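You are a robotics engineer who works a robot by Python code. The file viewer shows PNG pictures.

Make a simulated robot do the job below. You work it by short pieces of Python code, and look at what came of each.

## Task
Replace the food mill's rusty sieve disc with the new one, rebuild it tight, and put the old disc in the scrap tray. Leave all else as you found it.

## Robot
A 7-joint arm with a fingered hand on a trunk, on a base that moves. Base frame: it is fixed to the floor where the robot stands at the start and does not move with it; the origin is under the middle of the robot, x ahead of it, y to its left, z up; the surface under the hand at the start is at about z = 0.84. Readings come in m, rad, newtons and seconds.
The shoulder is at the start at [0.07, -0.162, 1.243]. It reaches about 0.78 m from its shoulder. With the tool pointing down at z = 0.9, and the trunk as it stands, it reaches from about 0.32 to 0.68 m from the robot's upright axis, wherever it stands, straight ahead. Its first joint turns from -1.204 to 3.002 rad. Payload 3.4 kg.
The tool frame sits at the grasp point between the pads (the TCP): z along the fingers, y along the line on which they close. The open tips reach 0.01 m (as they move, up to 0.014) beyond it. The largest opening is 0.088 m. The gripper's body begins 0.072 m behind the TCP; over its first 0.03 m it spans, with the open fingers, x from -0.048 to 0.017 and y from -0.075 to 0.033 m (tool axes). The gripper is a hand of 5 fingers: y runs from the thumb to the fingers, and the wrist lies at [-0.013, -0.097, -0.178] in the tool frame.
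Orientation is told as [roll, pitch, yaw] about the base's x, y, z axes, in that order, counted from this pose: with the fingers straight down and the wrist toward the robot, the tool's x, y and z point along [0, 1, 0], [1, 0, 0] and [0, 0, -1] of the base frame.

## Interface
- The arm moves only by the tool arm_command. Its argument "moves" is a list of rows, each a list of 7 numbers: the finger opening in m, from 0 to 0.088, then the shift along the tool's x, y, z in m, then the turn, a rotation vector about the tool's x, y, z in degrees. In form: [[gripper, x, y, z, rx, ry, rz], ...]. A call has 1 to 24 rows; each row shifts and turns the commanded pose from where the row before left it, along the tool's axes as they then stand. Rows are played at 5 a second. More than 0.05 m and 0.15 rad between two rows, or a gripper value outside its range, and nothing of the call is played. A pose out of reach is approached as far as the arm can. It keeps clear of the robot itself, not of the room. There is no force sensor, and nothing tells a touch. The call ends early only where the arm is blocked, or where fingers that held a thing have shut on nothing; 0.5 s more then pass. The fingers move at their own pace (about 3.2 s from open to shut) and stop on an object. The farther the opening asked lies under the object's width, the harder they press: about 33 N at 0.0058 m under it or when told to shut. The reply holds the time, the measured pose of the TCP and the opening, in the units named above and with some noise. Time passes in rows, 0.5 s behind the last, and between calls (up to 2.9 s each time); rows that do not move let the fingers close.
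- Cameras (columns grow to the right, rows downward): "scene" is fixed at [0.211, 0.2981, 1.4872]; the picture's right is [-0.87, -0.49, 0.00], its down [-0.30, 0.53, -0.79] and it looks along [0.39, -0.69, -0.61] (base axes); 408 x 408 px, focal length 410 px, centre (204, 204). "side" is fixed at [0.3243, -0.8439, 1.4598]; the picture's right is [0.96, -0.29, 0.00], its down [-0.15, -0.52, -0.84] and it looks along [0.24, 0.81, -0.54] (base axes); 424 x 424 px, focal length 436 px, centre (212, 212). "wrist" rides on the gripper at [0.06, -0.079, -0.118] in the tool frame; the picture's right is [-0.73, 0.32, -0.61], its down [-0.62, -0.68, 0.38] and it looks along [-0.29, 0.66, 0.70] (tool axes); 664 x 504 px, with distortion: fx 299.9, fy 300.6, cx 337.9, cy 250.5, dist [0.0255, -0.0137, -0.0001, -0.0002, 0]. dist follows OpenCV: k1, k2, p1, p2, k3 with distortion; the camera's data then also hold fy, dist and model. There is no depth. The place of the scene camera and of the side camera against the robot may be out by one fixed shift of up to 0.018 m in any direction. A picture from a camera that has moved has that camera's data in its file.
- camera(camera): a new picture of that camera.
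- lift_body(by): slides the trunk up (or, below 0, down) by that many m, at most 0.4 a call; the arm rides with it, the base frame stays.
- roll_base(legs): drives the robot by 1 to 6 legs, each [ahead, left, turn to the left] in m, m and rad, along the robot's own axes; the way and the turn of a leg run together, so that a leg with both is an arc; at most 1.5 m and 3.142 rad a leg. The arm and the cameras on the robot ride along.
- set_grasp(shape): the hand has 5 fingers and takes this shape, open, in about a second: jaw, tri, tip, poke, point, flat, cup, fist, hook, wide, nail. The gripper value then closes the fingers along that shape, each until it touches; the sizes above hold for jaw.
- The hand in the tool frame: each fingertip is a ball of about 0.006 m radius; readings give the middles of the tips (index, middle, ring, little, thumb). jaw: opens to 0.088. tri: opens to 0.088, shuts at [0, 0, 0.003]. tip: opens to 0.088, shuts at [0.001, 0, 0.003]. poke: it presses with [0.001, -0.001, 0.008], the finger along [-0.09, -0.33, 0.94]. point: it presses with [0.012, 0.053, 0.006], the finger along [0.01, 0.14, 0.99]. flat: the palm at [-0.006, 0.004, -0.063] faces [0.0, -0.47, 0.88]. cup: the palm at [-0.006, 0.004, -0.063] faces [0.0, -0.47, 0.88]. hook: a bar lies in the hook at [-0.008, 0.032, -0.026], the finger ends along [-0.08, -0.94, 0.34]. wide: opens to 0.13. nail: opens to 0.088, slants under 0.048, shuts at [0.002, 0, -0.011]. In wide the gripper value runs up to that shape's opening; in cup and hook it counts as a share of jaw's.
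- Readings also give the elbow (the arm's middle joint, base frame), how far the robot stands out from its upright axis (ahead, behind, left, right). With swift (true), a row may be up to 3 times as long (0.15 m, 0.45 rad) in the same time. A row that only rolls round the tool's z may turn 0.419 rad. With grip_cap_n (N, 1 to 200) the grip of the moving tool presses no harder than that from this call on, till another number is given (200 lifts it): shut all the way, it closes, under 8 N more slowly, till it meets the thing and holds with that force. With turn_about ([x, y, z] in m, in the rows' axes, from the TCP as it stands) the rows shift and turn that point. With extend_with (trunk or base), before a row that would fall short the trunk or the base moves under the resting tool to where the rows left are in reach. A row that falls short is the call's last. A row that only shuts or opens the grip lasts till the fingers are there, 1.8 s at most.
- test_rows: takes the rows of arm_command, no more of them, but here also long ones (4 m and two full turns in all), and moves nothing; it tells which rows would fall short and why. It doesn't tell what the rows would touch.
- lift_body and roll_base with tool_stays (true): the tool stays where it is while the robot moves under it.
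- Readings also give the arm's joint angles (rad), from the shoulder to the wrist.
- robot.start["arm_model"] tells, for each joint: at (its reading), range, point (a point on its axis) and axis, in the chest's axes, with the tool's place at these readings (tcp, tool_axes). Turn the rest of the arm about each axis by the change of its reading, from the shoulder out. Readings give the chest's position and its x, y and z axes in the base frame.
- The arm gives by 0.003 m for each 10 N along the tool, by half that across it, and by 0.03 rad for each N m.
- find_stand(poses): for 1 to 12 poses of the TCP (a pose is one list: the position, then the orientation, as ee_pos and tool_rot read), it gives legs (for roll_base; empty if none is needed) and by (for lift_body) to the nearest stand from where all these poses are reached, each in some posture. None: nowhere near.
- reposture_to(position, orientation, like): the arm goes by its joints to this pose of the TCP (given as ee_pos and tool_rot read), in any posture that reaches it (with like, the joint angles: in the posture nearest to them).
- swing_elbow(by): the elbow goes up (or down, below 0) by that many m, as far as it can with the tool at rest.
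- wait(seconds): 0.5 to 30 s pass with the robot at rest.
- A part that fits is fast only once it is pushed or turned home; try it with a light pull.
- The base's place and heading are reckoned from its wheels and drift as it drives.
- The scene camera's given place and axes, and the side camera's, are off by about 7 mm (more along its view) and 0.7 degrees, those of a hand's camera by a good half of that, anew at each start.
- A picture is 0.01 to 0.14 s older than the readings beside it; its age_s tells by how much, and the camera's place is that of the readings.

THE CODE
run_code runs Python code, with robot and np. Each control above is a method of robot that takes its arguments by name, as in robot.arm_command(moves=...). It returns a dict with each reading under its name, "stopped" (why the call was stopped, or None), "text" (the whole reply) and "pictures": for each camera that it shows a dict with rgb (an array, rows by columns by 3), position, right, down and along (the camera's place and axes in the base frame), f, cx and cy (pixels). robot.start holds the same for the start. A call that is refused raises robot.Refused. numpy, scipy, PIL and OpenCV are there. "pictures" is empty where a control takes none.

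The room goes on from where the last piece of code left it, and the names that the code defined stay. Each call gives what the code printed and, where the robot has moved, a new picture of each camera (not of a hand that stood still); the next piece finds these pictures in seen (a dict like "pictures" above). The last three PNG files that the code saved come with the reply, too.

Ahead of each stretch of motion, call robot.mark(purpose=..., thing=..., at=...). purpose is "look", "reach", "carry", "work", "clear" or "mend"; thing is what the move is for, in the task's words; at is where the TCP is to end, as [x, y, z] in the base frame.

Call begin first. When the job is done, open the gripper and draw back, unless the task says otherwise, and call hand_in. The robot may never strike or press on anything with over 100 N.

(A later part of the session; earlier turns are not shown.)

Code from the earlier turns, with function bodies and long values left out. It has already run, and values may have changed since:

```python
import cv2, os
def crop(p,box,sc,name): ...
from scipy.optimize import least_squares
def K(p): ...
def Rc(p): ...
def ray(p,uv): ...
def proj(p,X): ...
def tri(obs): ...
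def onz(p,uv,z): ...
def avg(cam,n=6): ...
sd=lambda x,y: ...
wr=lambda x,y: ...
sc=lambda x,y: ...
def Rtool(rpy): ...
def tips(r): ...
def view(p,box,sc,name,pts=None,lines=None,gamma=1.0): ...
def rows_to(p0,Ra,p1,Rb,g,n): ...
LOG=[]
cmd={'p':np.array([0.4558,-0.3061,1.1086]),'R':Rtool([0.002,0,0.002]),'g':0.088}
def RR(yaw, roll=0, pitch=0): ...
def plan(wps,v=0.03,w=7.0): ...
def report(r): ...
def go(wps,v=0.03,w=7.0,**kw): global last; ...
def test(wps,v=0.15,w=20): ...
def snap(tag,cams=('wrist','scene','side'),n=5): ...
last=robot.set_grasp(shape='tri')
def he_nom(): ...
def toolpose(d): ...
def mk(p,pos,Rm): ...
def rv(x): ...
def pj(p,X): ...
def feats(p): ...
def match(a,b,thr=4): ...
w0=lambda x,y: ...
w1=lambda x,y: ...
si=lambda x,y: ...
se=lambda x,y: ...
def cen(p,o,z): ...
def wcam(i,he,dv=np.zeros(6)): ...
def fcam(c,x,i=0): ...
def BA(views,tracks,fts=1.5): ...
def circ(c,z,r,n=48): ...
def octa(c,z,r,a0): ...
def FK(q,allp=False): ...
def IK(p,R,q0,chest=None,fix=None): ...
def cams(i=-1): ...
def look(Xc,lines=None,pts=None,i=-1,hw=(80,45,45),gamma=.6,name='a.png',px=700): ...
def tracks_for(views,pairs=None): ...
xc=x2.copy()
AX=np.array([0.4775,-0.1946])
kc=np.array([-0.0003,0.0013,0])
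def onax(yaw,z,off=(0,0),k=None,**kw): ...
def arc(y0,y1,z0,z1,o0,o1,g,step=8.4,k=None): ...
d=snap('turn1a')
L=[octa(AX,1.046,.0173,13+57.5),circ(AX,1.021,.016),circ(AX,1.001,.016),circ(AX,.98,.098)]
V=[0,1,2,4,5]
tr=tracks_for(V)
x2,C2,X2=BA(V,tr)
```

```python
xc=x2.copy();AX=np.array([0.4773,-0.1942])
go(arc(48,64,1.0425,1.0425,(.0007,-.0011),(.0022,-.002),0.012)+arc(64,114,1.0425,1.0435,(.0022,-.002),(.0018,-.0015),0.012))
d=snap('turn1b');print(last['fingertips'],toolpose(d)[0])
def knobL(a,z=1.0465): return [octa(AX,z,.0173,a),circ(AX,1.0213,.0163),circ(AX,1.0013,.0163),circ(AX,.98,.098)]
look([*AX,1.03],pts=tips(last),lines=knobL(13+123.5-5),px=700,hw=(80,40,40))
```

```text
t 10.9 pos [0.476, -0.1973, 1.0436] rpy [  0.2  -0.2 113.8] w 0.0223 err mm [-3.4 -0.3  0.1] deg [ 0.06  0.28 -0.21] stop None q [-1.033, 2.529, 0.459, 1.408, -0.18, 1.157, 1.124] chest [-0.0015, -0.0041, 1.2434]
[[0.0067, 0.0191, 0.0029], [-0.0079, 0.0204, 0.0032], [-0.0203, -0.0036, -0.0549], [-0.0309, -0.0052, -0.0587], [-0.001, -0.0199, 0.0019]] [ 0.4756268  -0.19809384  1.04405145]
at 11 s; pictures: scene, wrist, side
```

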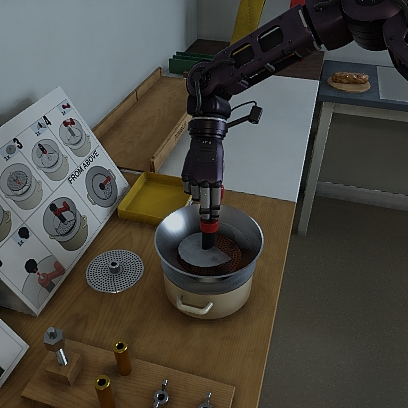

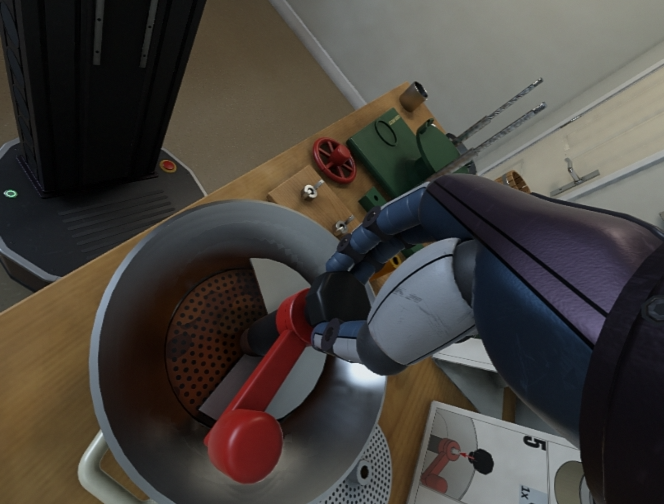

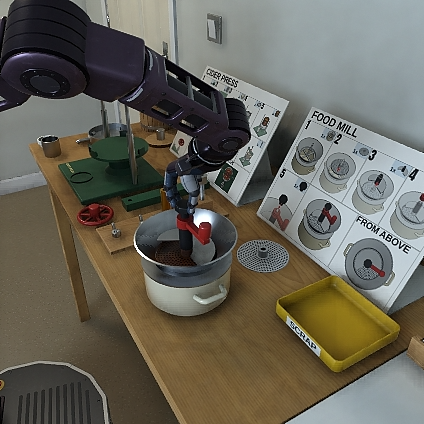

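View /workdir/runs/start0/a.png

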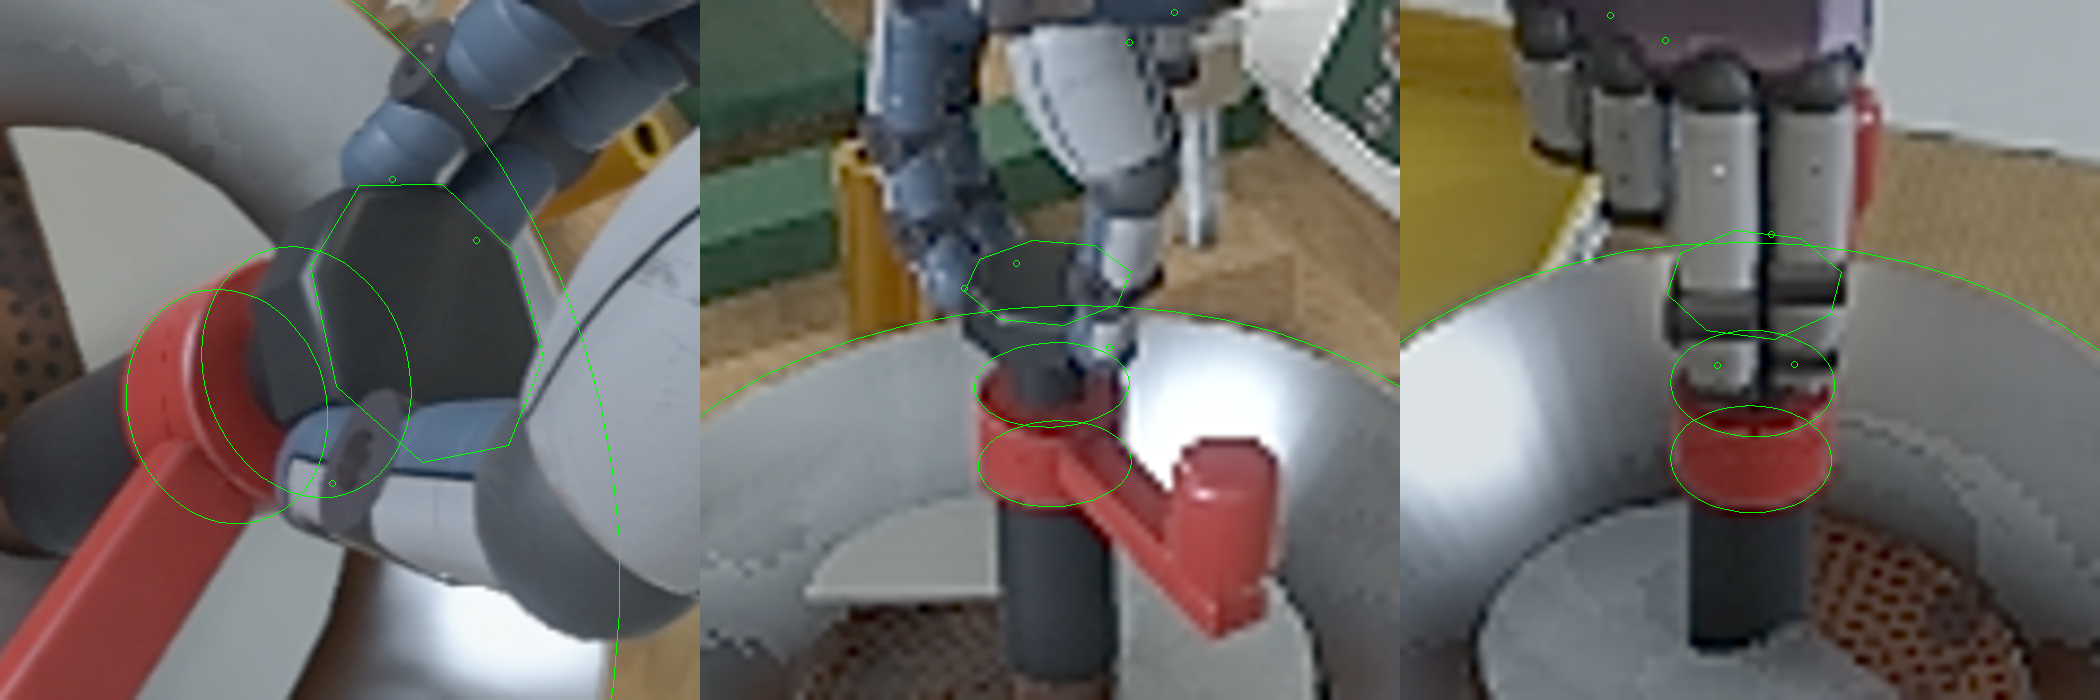

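```python
print(last['text'])
test([dict(R=RR(24),n=5,g=.05),dict(R=RR(-66),n=5),dict(R=RR(24),n=7),dict(R=RR(114),n=7)])
test([dict(R=RR(-21),n=7,g=.05),dict(R=RR(125),n=17)])
```

```text
time: 10.9
ee_pos: [0.476, -0.1973, 1.0436]
tool_rot: [0.004, -0.003, 1.986]
width: 0.0223
shape: tri
fingertips: [[0.0067, 0.0191, 0.0029], [-0.0079, 0.0204, 0.0032], [-0.0203, -0.0036, -0.0549], [-0.0309, -0.0052, -0.0587], [-0.001, -0.0199, 0.0019]]
joint angles: [-1.033, 2.529, 0.459, 1.408, -0.18, 1.157, 1.124]
elbow: [0.305, -0.3288, 1.354]
joints allow a turn about the tool's z of: [2.967, -0.349]
trunk travel left (down, up): [-0.729, 0.211]
robot x, y, heading: [0.0013, -0.0003, 0.005]
stands out: [0.573, 0.261, 0.261, 0.404]
chest position: [-0.0015, -0.0041, 1.2434]
chest axes: [[1.0, -0.0006, 0.0007], [0.0006, 1.0, 0.002], [-0.0007, -0.002, 1.0]]
would fall short: row 10 (row 10: joint 2, 6 at its end (1 is at the shoulder); short by 0.003 m and 0.122 rad; another posture of the arm reaches the last pose; with extend_with the robot looks for a place from which the rows are in reach)
every row is in reach
at 11 s; pictures: scene, wrist, side
```

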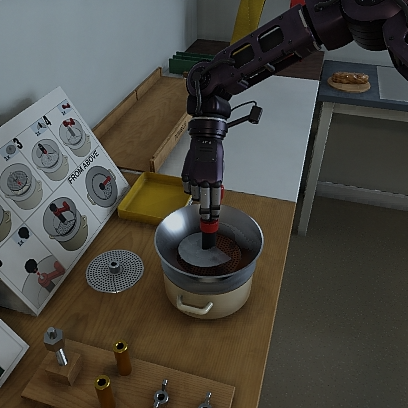

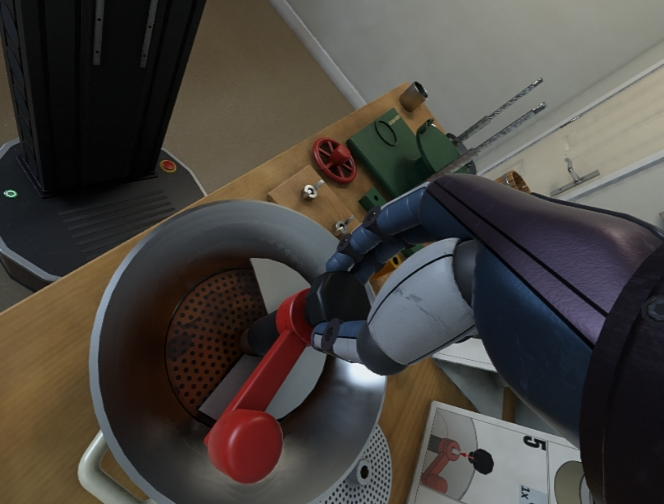

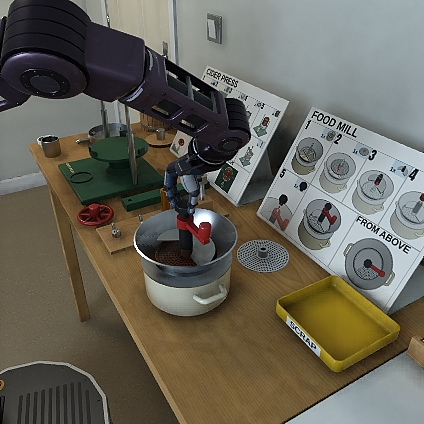

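```python
robot.mark(purpose='work',thing="food mill's black knob (unscrew, new grip)",at=[*AX,1.044])
go([dict(g=.048,n=1),dict(R=RR(-21),n=8)])
d=snap('back1');print(last['fingertips'],toolpose(d)[0],cmd['p'])
look([*AX,1.03],pts=tips(last),lines=knobL(13+123.5),px=600,hw=(70,35,35))
```

```text
t 14.1 pos [0.4773, -0.1962, 1.043] rpy [  0.    0.1 -21.5] w 0.0484 err mm [-2.1  0.8 -0.5] deg [ 0.04  0.11 -0.49] stop None q [-0.853, 2.478, 0.531, 2.196, 0.986, -0.99, 2.032] chest [0.0019, -0.0022, 1.244]
[[0.0068, 0.0301, 0.0033], [-0.007, 0.0303, 0.0023], [-0.0202, -0.0057, -0.0471], [-0.0307, -0.0076, -0.0516], [-0.0009, -0.0308, 0.0017]] [ 0.47726829 -0.19589759  1.04361837] [ 0.47935469 -0.19700963  1.0435    ]
at 14 s; pictures: scene, wrist, side, a.png
```

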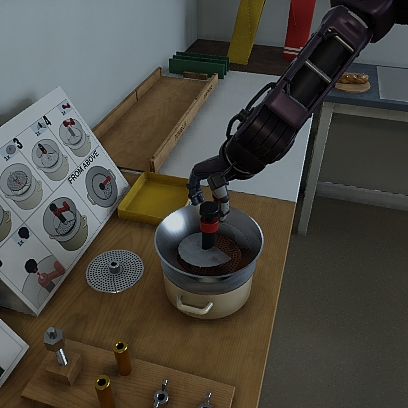

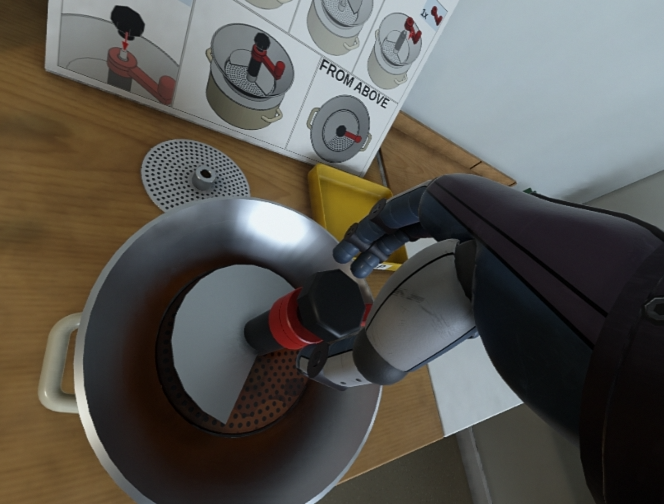

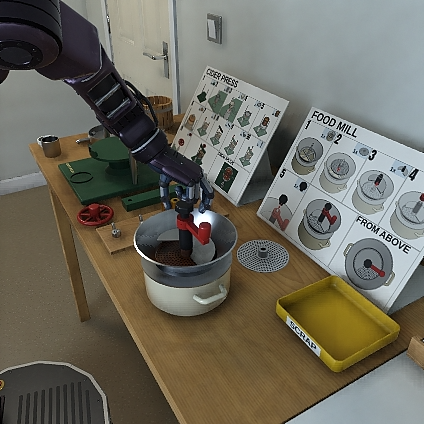

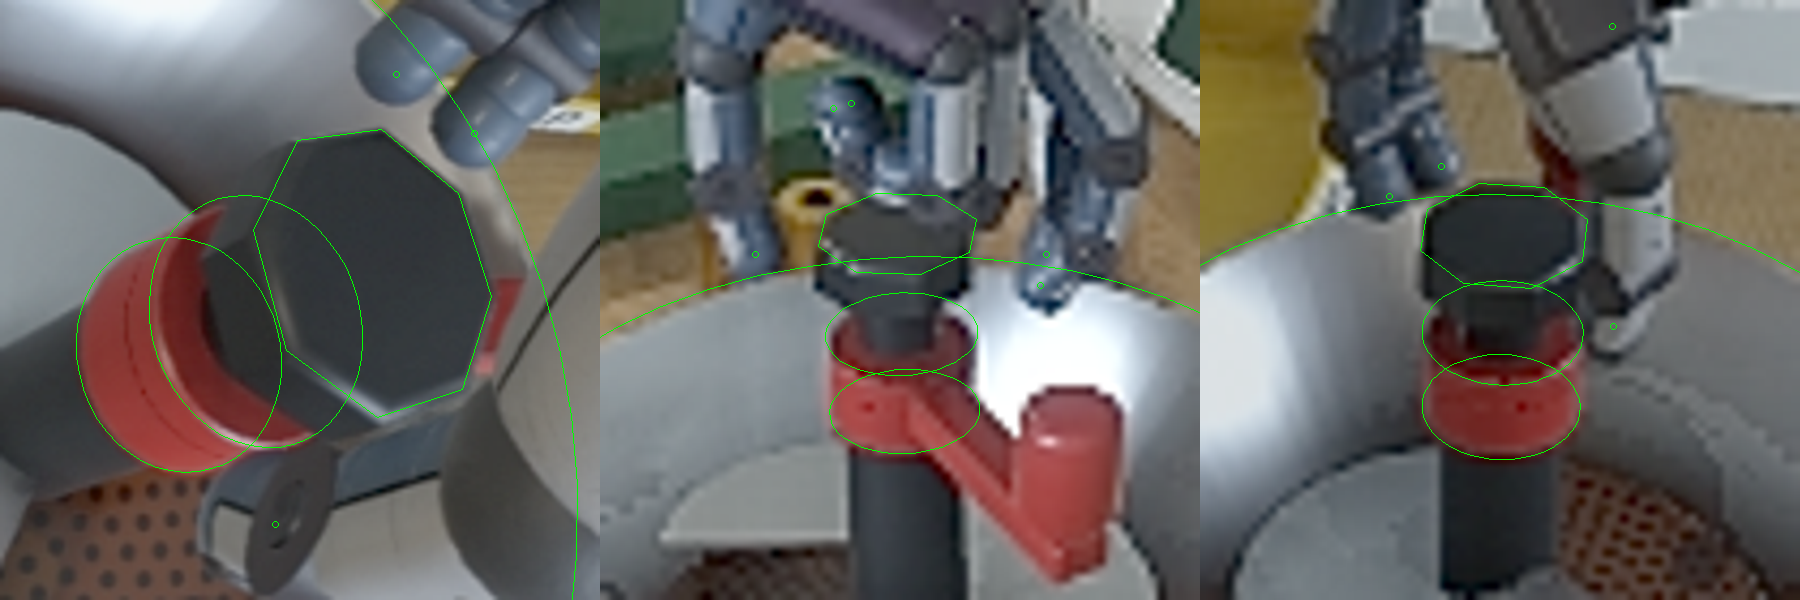

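```python
cmd['p']=cmd['p']+[-.0024,.001,0]
kc=np.array([-0.0005,0.0018,0])
from scipy.ndimage import map_coordinates,gaussian_filter
def edgefit(cam,model,x0,srch=(4,3,2),prior=None,gam=.5):
    # model(x)-> (pts Nx3, tangents Nx3)
    cl=cam if isinstance(cam,list) else [cam]
    ims=[gaussian_filter((c['rgb']/255.)**gam,(.6,.6,0)) for c in cl];x=np.array(x0,float)
    for sr in srch:
        D=[]
        for ci,(c,im) in enumerate(zip(cl,ims)):
            Pm,T=model(x,c);u=pj(c,Pm);t=pj(c,Pm+T*1e-4)-u;t/=np.linalg.norm(t,axis=1)[:,None];nn=np.c_[-t[:,1],t[:,0]]
            ss=np.arange(-sr,sr+.01,.125);q=u[:,None]+ss[None,:,None]*nn[:,None]-.5
            v=np.stack([map_coordinates(im[...,k],[q[...,1],q[...,0]],order=3,mode='nearest') for k in range(3)],-1)
            g=np.linalg.norm(np.gradient(v,.125,axis=1),axis=-1);j=g.argmax(1);gm=g.max(1)
            wt=np.clip(gm/.02,0,1)*(j>0)*(j<len(ss)-1)*(u[:,0]>1)*(u[:,1]>1)*(u[:,0]<im.shape[1]-1)*(u[:,1]<im.shape[0]-1);D.append((u+ss[j][:,None]*nn,nn,wt))
        def f(y):
            r=[((pj(c,model(y,c)[0])-e)*nn).sum(1)*wt for c,(e,nn,wt) in zip(cl,D)]
            if prior is not None: r.append((y-x0)/prior*.3)
            return np.concatenate(r)
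        o=least_squares(f,x,loss='cauchy',f_scale=.3,x_scale='jac');x=o.x
    return x,float(np.median(np.abs(o.fun)).round(2))
def arcpts(cc,z,r,a0,a1,n=30):
    a=np.radians(np.linspace(a0,a1,n));return np.c_[cc[0]+r*np.cos(a),cc[1]+r*np.sin(a),np.full(n,z)],np.c_[-np.sin(a),np.cos(a),0*a]
def azim(c,cc): return np.degrees(np.arctan2(c['position'][1]-cc[1],c['position'][0]-cc[0]))
def cat(*a): return np.vstack([q[0] for q in a]),np.vstack([q[1] for q in a])
def seg(a,b,n=6): a=np.array(a);b=np.array(b);return a+np.linspace(.15,.85,n)[:,None]*(b-a),np.tile((b-a)/np.linalg.norm(b-a),(n,1))
def sides(c,cc,r,z0,z1,n=8):
    az=np.radians(azim(c,cc));h=np.arccos(r/np.hypot(*(c['position'][:2]-cc[:2])))
    return cat(*[seg([cc[0]+r*np.cos(az+q),cc[1]+r*np.sin(az+q),z0],[cc[0]+r*np.cos(az+q),cc[1]+r*np.sin(az+q),z1],n) for q in(h,-h)])
def knobrise(i,a0,z0=1.0465):
    c=cams(i)['wrist'];az=azim(c,AX)
    xy,e1=edgefit(c,lambda x,c:cat(arcpts(x,1.0013,.0163,az-80,az+60),sides(c,x,.0163,1.002,1.02)),AX)
    ks=[k for k in range(8) if np.cos(np.radians(a0+45*k+22.5-az))<-.1]
    def m(x,c):
        o=octa(xy,x[0],.0176,x[1]);return cat(*[seg(o[k],o[k+1]) for k in ks])
    k,e2=edgefit(c,m,[z0,a0]);print(LOG[i]['tag'],'hub',xy.round(4),e1,'knob z,a',k.round(4),e2);return k
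for i,a in((1,13),(2,13),(3,13),(4,13),(5,66),(6,136),(7,136)): knobrise(i,a)
go([onax(-21,1.0435,g=.038,n=1),dict(g=.015,n=1)]+arc(-21,114,1.0435,1.0455,(0,0),(0,0),.015))
d=snap('turn2');print(last['fingertips'],toolpose(d)[0],cmd['p'])
knobrise(-1,136+135,1.047)
look([*AX,1.03],pts=tips(last),lines=knobL(136+135),px=600,hw=(70,35,35))
```

```text
overknob hub [ 0.4771 -0.1948] 0.21 knob z,a [ 1.0456 12.889 ] 0.24
atknob hub [ 0.478  -0.1943] 0.13 knob z,a [ 1.0463 12.4901] 0.23
atknob2 hub [ 0.478  -0.1945] 0.27 knob z,a [ 1.0462 11.7311] 0.49
gripknob hub [ 0.4767 -0.1946] 0.16 knob z,a [ 1.0457 13.0751] 0.21
turn1a hub [ 0.4772 -0.1942] 0.15 knob z,a [ 1.0463 77.8079] 0.24
turn1b hub [ 0.4775 -0.195 ] 0.12 knob z,a [  1.0466 135.9851] 0.27
back1 hub [ 0.4771 -0.1949] 0.15 knob z,a [  1.0463 136.5076] 0.35
t 18.8 pos [0.476, -0.1957, 1.0449] rpy [  0.5  -0.4 114.4] w 0.0218 err mm [-1.6  0.3 -0.6] deg [0.15 0.63 0.42] stop None q [-1.038, 2.529, 0.468, 1.396, -0.183, 1.176, 1.122] chest [-0.0001, -0.0014, 1.2415]
[[0.0055, 0.0199, 0.0046], [-0.0097, 0.0194, 0.0029], [-0.0212, -0.0044, -0.0557], [-0.0305, -0.0052, -0.0591], [0.0031, -0.019, 0.002]] [ 0.47647767 -0.19615937  1.04479536] [ 0.47757535 -0.19604775  1.0455    ]
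turn2 hub [ 0.4772 -0.1943] 0.22 knob z,a [  1.047  260.0312] 0.41
at 19 s; pictures: scene, wrist, side, a.png
```

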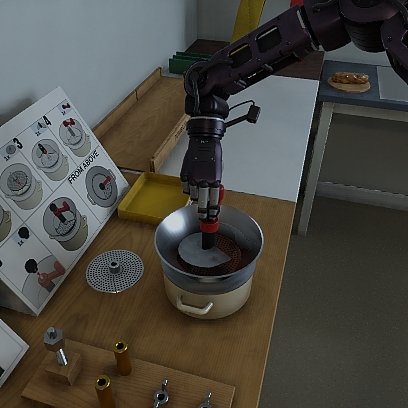

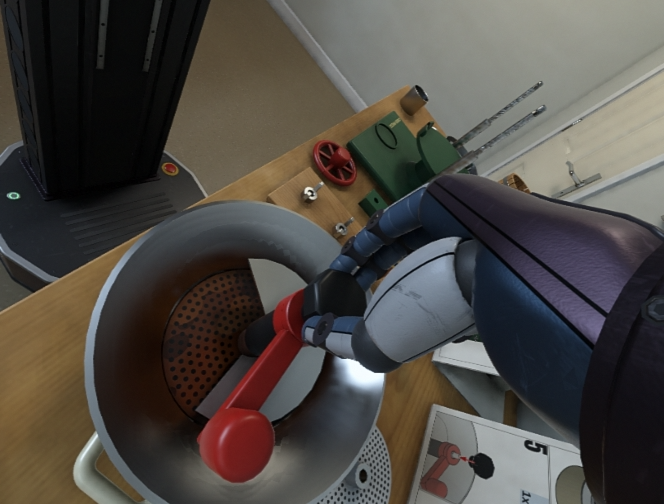

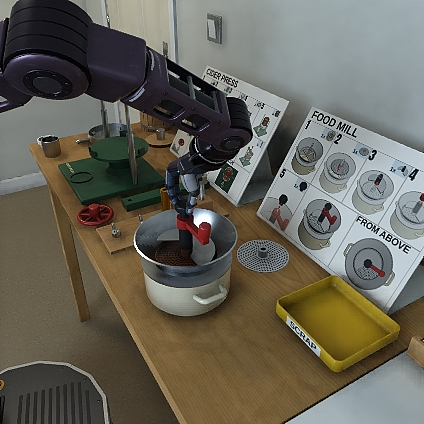

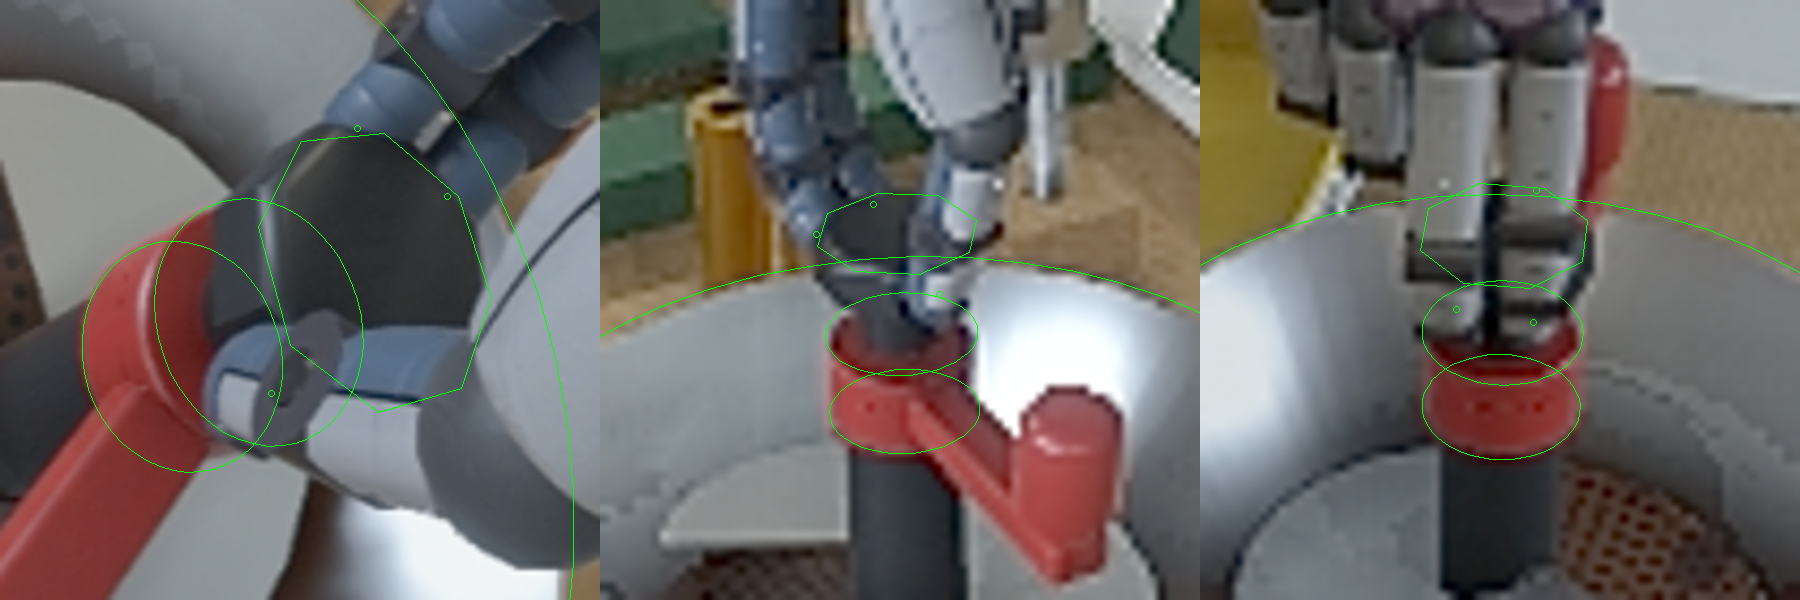

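```python
def stroke(y0,y1,z0,z1,g=.015):
    go([dict(g=.048,n=1),dict(R=RR(y0),n=8),onax(y0,z0,g=.038,n=1),dict(g=g,n=1)])
    snap('grip',('wrist',),3)
    go(arc(y0,y1,z0,z1,(0,0),(0,0),g))
    d=snap('turn');print(last['fingertips'],toolpose(d)[0],cmd['p'])
stroke(-32.5,114,1.0438,1.0452)
knobrise(-2,260,1.047);k=knobrise(-1,260+143,1.0477)
look([*AX,1.03],pts=tips(last),lines=knobL(k[1],k[0]),px=600,hw=(70,35,35))
```

```text
t 22.9 pos [0.4778, -0.1924, 1.0442] rpy [ -0.3   0.  -32.6] w 0.0244 err mm [1.7 0.4 0.4] deg [-0.29  0.18 -0.1 ] stop None q [-0.911, 2.508, 0.623, 2.168, 1.086, -1.148, 2.154] chest [0.0007, -0.0019, 1.2431]
t 27.1 pos [0.4764, -0.1963, 1.0459] rpy [ 2.000e-01 -1.000e-01  1.139e+02] w 0.0237 err mm [-1.2 -0.3  0.7] deg [ 0.01  0.26 -0.1 ] stop None q [-1.031, 2.527, 0.459, 1.403, -0.182, 1.164, 1.122] chest [0.0, -0.0, 1.2436]
[[0.0086, 0.0203, 0.0031], [-0.0076, 0.0203, 0.0041], [-0.021, -0.0042, -0.0549], [-0.0314, -0.0052, -0.0582], [0.0014, -0.0174, 0.0015]] [ 0.47708259 -0.1969787   1.0454222 ] [ 0.47757535 -0.19604775  1.0452    ]
grip hub [ 0.4772 -0.1945] 0.16 knob z,a [  1.0468 257.2569] 0.64
turn hub [ 0.4766 -0.194 ] 0.16 knob z,a [  1.0473 408.1094] 0.7
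at 27 s; pictures: scene, wrist, side, a.png
```

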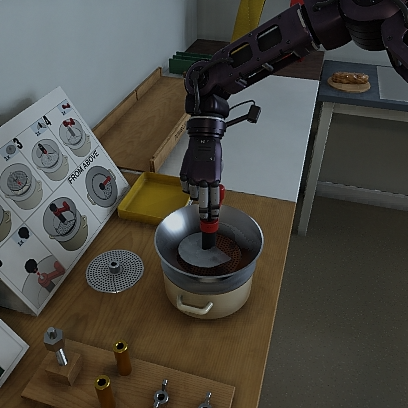

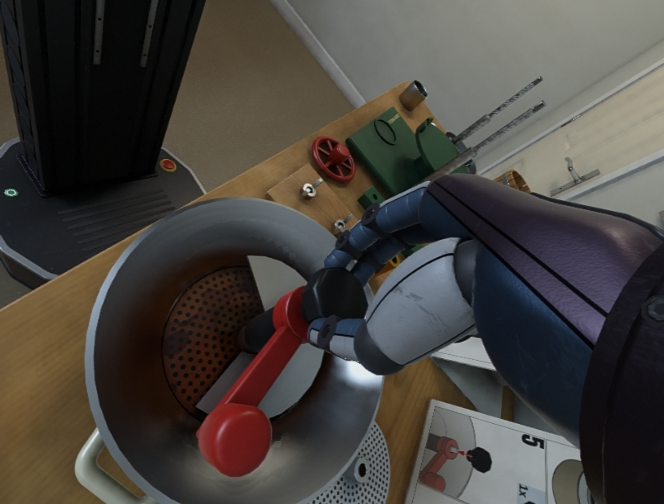

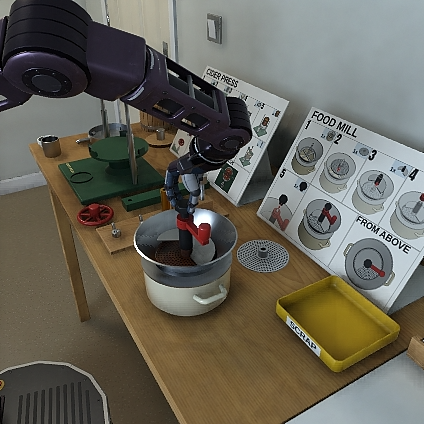

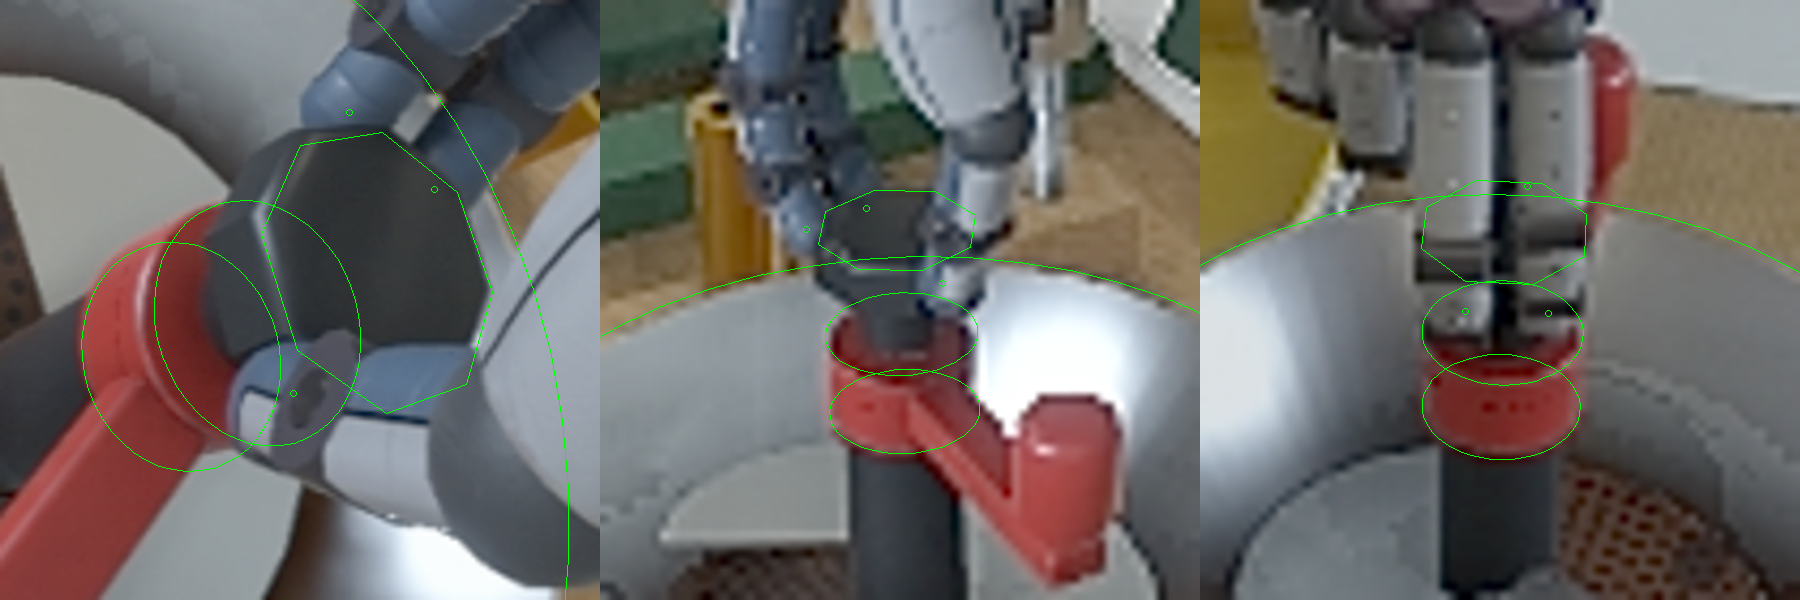

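```python
robot.mark(purpose='carry',thing="food mill's black knob (lift off the post)",at=[*AX,1.08])
go([dict(d=[0,0,.004],n=2)])
d=snap('pull');print(last['fingertips'],toolpose(d)[0],cmd['p'])
k=knobrise(-1,403,1.051)
look([*AX,1.03],pts=tips(last),lines=knobL(k[1],k[0]),px=600,hw=(70,35,35))
```

```text
t 27.6 pos [0.4758, -0.1957, 1.0453] rpy [ 4.00e-01 -1.00e-01  1.14e+02] w 0.024 err mm [-1.8  0.3 -3.9] deg [-0.11  0.39 -0.04] stop None q [-1.028, 2.529, 0.459, 1.405, -0.182, 1.166, 1.124] chest [0.0002, -0.0002, 1.2435]
[[0.0068, 0.0204, 0.0028], [-0.0043, 0.0219, 0.003], [-0.021, -0.0042, -0.0549], [-0.0314, -0.0052, -0.0582], [-0.0002, -0.0179, 0.0008]] [ 0.47719744 -0.19638451  1.04523471] [ 0.47757535 -0.19604775  1.0492    ]
pull hub [ 0.4772 -0.1936] 0.07 knob z,a [  1.0524 393.2584] 0.06
at 28 s; pictures: scene, wrist, side, a.png
```

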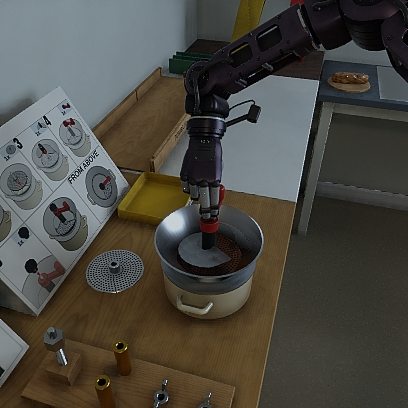

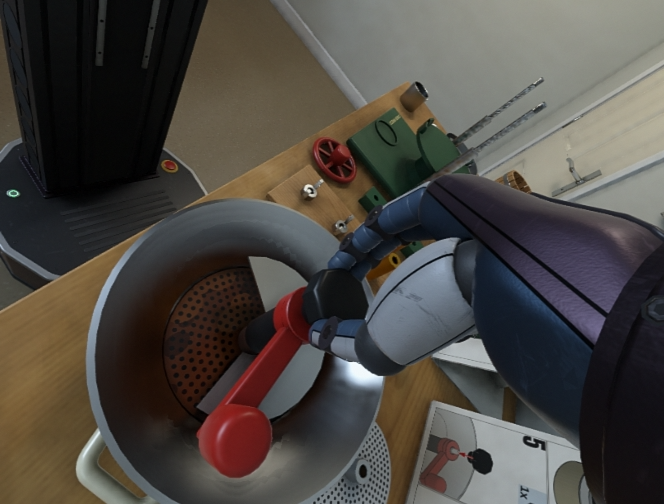

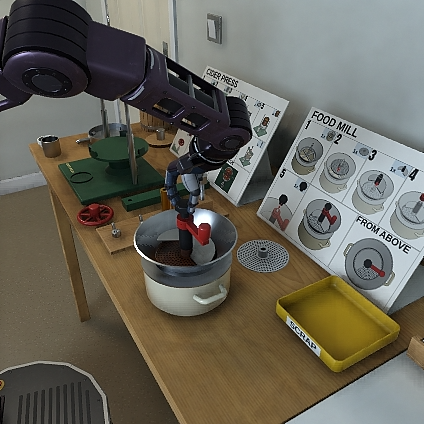

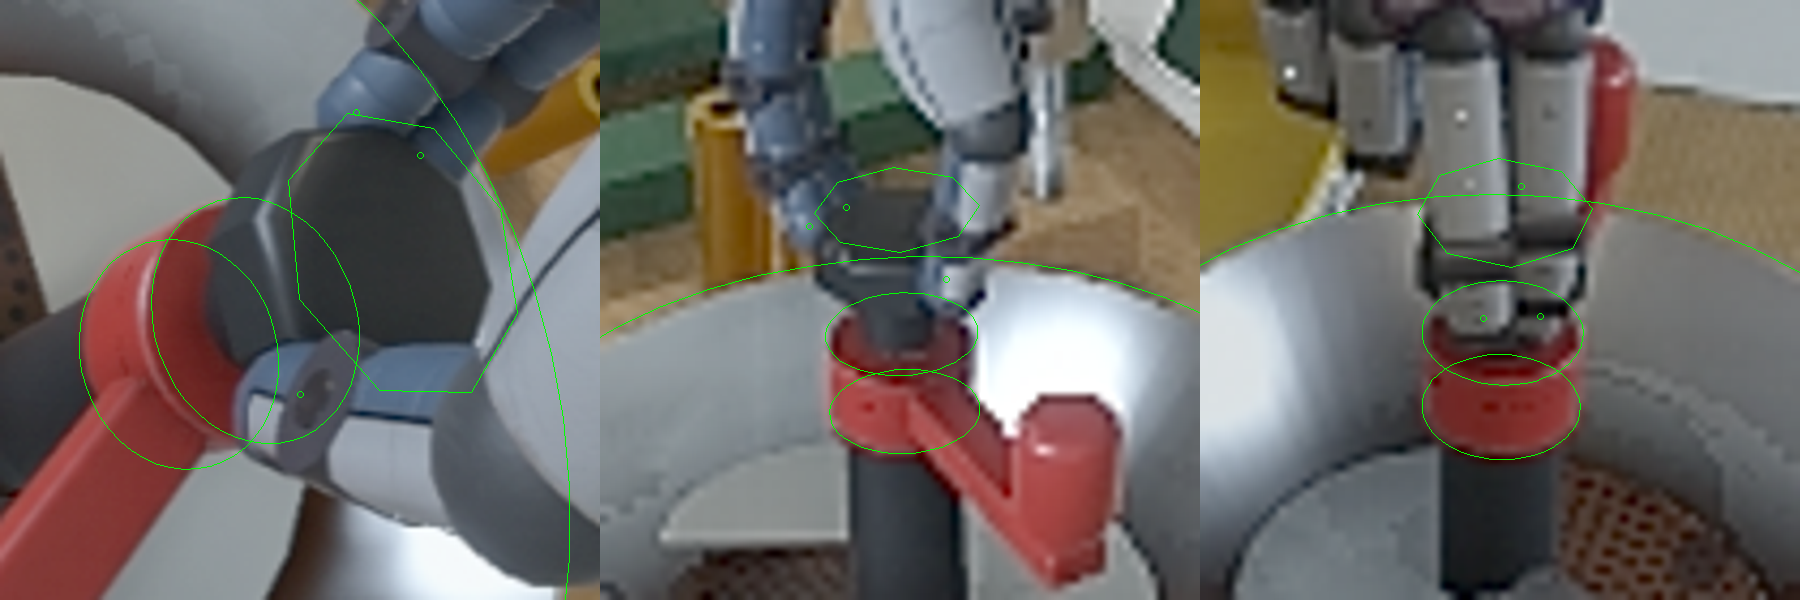

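```python
print(last['text']);print(LOG[-2]['r']['text'])
for d in LOG[4:]:
    r=d['r'];p,R=FK(r['joint angles']);Cx=np.array(r['chest axes']).T
    print(d['tag'],r['time'],p.round(4),((Cx@p+r['chest position']-r['ee_pos'])*1000).round(1),((p+[0,0,1.2436]-d['cmd']['p'])*1000).round(1),((toolpose(d)[0]-d['cmd']['p'])*1000).round(1))
```

```text
time: 27.6
ee_pos: [0.4758, -0.1957, 1.0453]
tool_rot: [0.007, -0.001, 1.989]
width: 0.024
shape: tri
fingertips: [[0.0068, 0.0204, 0.0028], [-0.0043, 0.0219, 0.003], [-0.021, -0.0042, -0.0549], [-0.0314, -0.0052, -0.0582], [-0.0002, -0.0179, 0.0008]]
joint angles: [-1.028, 2.529, 0.459, 1.405, -0.182, 1.166, 1.124]
elbow: [0.3086, -0.3273, 1.3578]
joints allow a turn about the tool's z of: [2.967, -0.349]
trunk travel left (down, up): [-0.729, 0.211]
robot x, y, heading: [0.0014, -0.0002, 0.005]
stands out: [0.575, 0.261, 0.261, 0.402]
chest position: [0.0002, -0.0002, 1.2435]
chest axes: [[1.0, 0.0001, -0.0006], [-0.0001, 1.0, 0.0006], [0.0006, -0.0006, 1.0]]
time: 27.1
ee_pos: [0.4764, -0.1963, 1.0459]
tool_rot: [0.004, -0.002, 1.988]
width: 0.0237
shape: tri
fingertips: [[0.0086, 0.0203, 0.0031], [-0.0076, 0.0203, 0.0041], [-0.021, -0.0042, -0.0549], [-0.0314, -0.0052, -0.0582], [0.0014, -0.0174, 0.0015]]
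joint angles: [-1.031, 2.527, 0.459, 1.403, -0.182, 1.164, 1.122]
elbow: [0.3044, -0.3283, 1.3532]
joints allow a turn about the tool's z of: [2.967, -0.349]
trunk travel left (down, up): [-0.729, 0.211]
robot x, y, heading: [0.0014, -0.0002, 0.005]
stands out: [0.575, 0.261, 0.261, 0.402]
chest position: [0.0, -0.0, 1.2436]
chest axes: [[1.0, 0.0, -0.0004], [0.0, 1.0, 0.0004], [0.0004, -0.0004, 1.0]]
gripknob 6.7 [ 0.4755 -0.1905 -0.1992] [ 0.6  2.6 -0.3] [-2.8  6.1  2.9] [-2.9  2.7  1.6]
turn1a 8.8 [ 0.475  -0.19   -0.1992] [1.  2.  2.5] [-1.9  6.   1.9] [-2.4  2.1  1.1]
turn1b 10.9 [ 0.4757 -0.1923 -0.1981] [-1.8  1.   1.6] [-3.7  4.7  2. ] [-3.7 -1.1  0.6]
back1 14.1 [ 0.4764 -0.1915 -0.1988] [0.8 2.8 1.5] [-3.   5.5  1.3] [-2.1  1.1  0.1]
turn2 18.8 [ 0.476  -0.1923 -0.1964] [-0.1  2.2  0.1] [-1.6  3.7  1.7] [-1.1 -0.1 -0.7]
grip 22.9 [ 0.4764 -0.1895 -0.1977] [-0.7  1.3  0.8] [0.4 3.3 2.1] [1.1 0.4 0.6]
turn 27.1 [ 0.4763 -0.1941 -0.1967] [-0.2  2.3  0.8] [-1.3  2.   1.7] [-0.5 -0.9  0.2]
pull 27.6 [ 0.4759 -0.1932 -0.1955] [0.2 2.4 2.3] [-1.7  2.8 -1.1] [-0.4 -0.3 -4. ]
at 28 s; pictures: none, as the robot has not moved
```

```python
last=robot.wait(seconds=.5);report(last)
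d=snap('pull2');print(last['fingertips'],toolpose(d)[0],cmd['p'])
k=knobrise(-1,400,1.0478)
look([*AX,1.03],pts=tips(last),lines=knobL(k[1],k[0]),px=600,hw=(70,35,35))
```

```text
t 28.1 pos [0.4758, -0.1956, 1.0454] rpy [ 4.00e-01 -1.00e-01  1.14e+02] w 0.024 err mm [-1.8  0.4 -3.8] deg [-0.11  0.39 -0.04] stop None q [-1.028, 2.531, 0.457, 1.407, -0.183, 1.164, 1.126] chest [0.0002, -0.0015, 1.2431]
[[0.0068, 0.0204, 0.0028], [-0.0043, 0.0219, 0.003], [-0.021, -0.0042, -0.0549], [-0.0314, -0.0052, -0.0582], [-0.0002, -0.0179, 0.0008]] [ 0.47723481 -0.19630087  1.04527874] [ 0.47757535 -0.19604775  1.0492    ]
pull2 hub [ 0.4773 -0.1935] 0.13 knob z,a [  1.0471 405.6586] 0.47
at 28 s; pictures: scene, wrist, side, a.png
```

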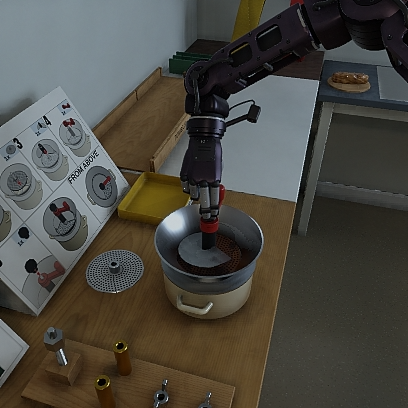

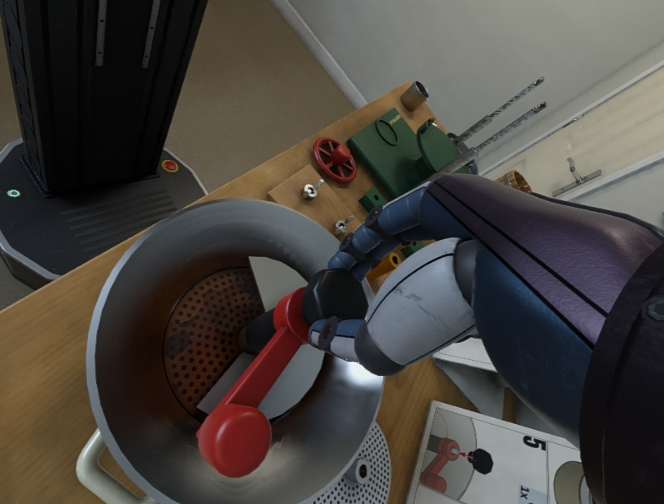

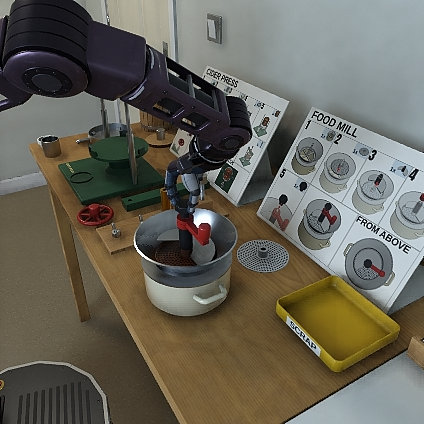

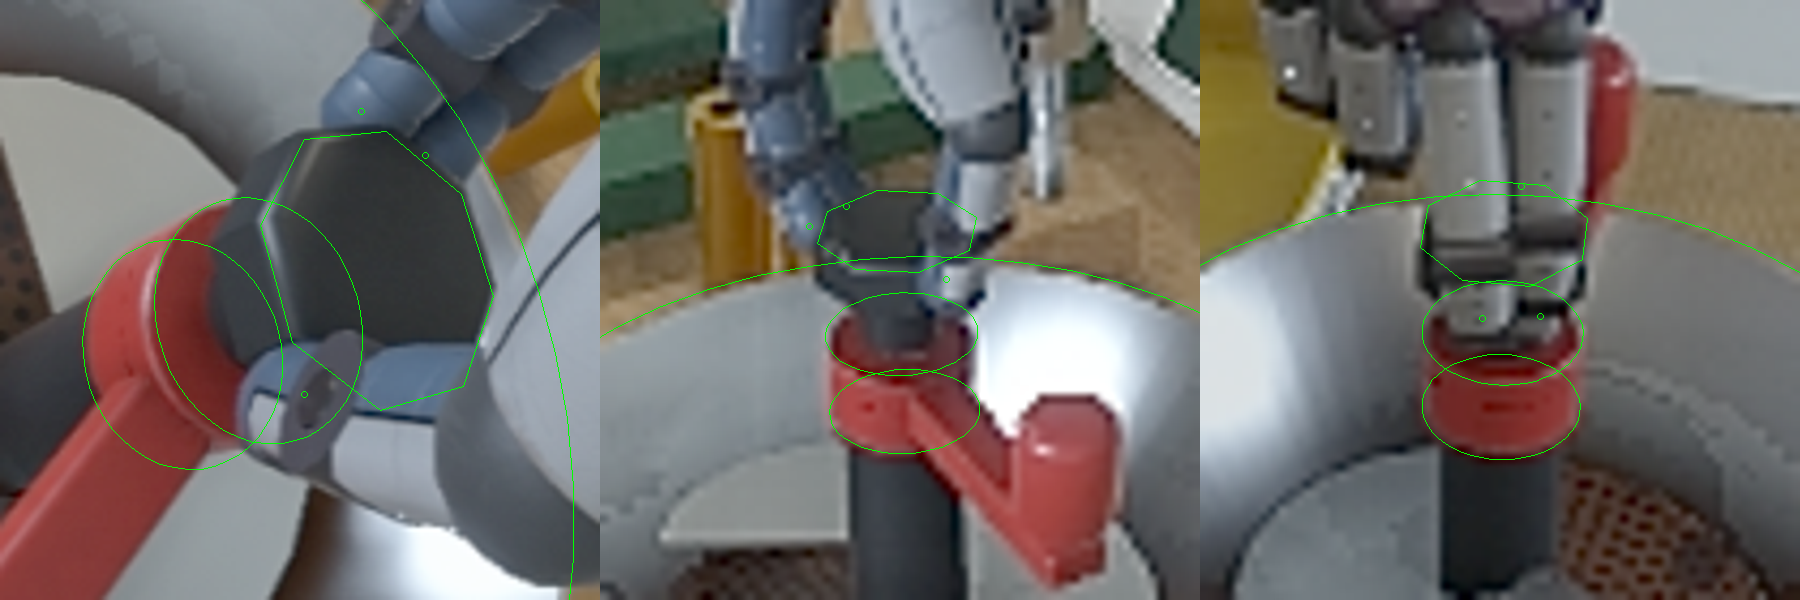

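```python
robot.mark(purpose='work',thing="food mill's black knob (unscrew)",at=[*AX,1.046])
go([dict(d=[0,0,-.004],n=1),dict(g=.048,n=1),dict(R=RR(-25.5),n=8)])
d=snap('back3');print(last['fingertips'],toolpose(d)[0],cmd['p'])
k=knobrise(-1,402,1.0478)
look([*AX,1.03],pts=tips(last),lines=knobL(k[1],k[0]),px=600,hw=(70,35,35))
```

```text
t 31.4 pos [0.4804, -0.197, 1.0457] rpy [  0.1   0.  -25.6] w 0.0478 err mm [ 2.8 -1.   0.5] deg [ 0.05 -0.02 -0.11] stop None q [-0.878, 2.473, 0.578, 2.182, 1.023, -1.058, 2.063] chest [0.0008, -0.002, 1.2431]
[[0.0081, 0.0303, 0.0029], [-0.0068, 0.0293, 0.0036], [-0.0209, -0.0059, -0.0466], [-0.0311, -0.0074, -0.0517], [0.0005, -0.031, 0.0016]] [ 0.47919902 -0.19753422  1.04626181] [ 0.47757535 -0.19604775  1.0452    ]
back3 hub [ 0.4773 -0.1955] 0.13 knob z,a [  1.0473 401.1925] 0.39
at 31 s; pictures: scene, wrist, side, a.png
```

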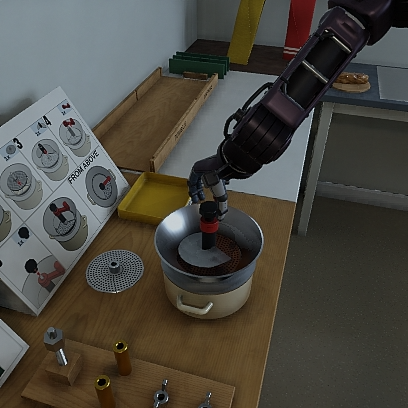

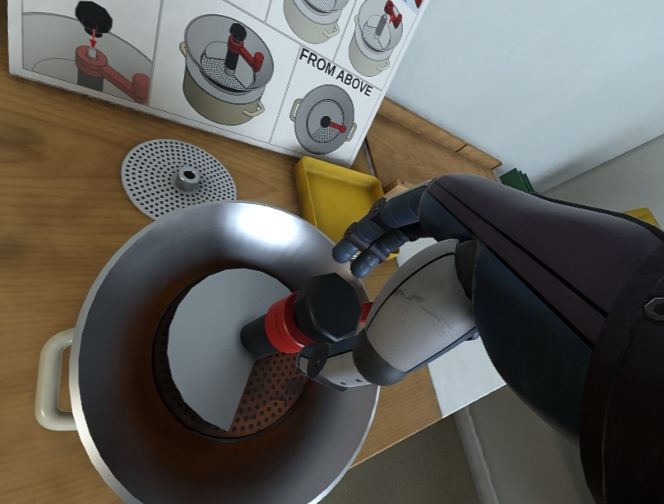

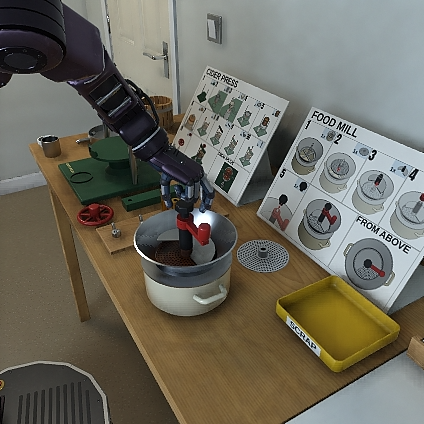

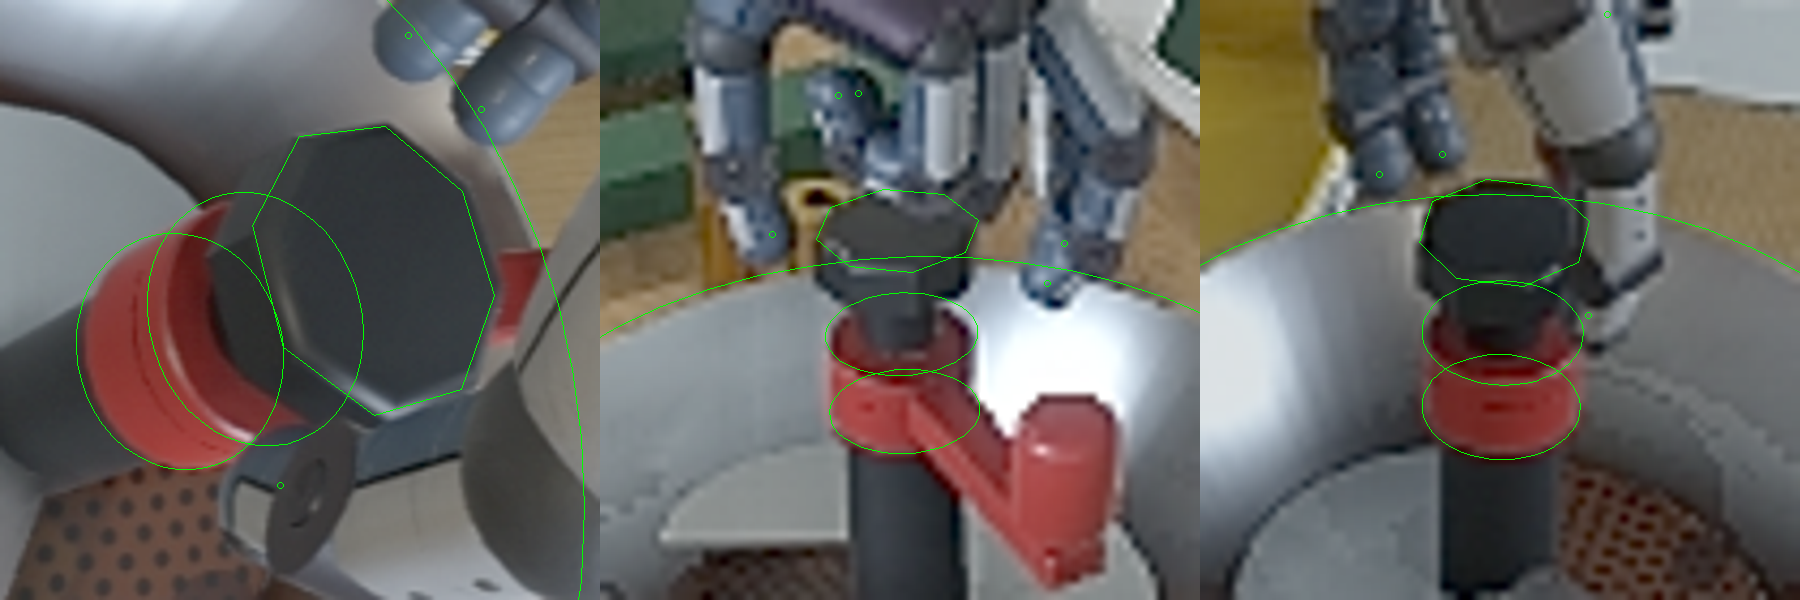

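```python
o=(-.002,.001)
go([onax(-26,1.0442,o,g=.038,n=1),dict(g=.015,n=1)]+arc(-26,114,1.0442,1.0475,o,(0,0),.015))
d=snap('turn4');print(last['fingertips'],toolpose(d)[0],cmd['p'])
k=knobrise(-1,401+137,1.0485)
look([*AX,1.03],pts=tips(last),lines=knobL(k[1],k[0]),px=600,hw=(70,35,35))
```

```text
t 36.6 pos [0.4778, -0.1967, 1.047] rpy [  0.5  -0.3 113.9] w 0.0251 err mm [ 0.2 -0.7 -0.5] deg [ 0.1   0.61 -0.09] stop None q [-1.042, 2.52, 0.478, 1.395, -0.195, 1.176, 1.133] chest [0.0009, -0.0014, 1.2434]
[[0.0062, 0.0207, 0.0035], [-0.0071, 0.0216, 0.0029], [-0.021, -0.0044, -0.0546], [-0.0313, -0.0052, -0.0588], [0.0012, -0.0183, 0.0018]] [ 0.47765717 -0.19744789  1.04648247] [ 0.47757535 -0.19604775  1.0475    ]
turn4 hub [ 0.4774 -0.1932] 0.15 knob z,a [  1.0479 545.2825] 0.51
at 37 s; pictures: scene, wrist, side, a.png
```

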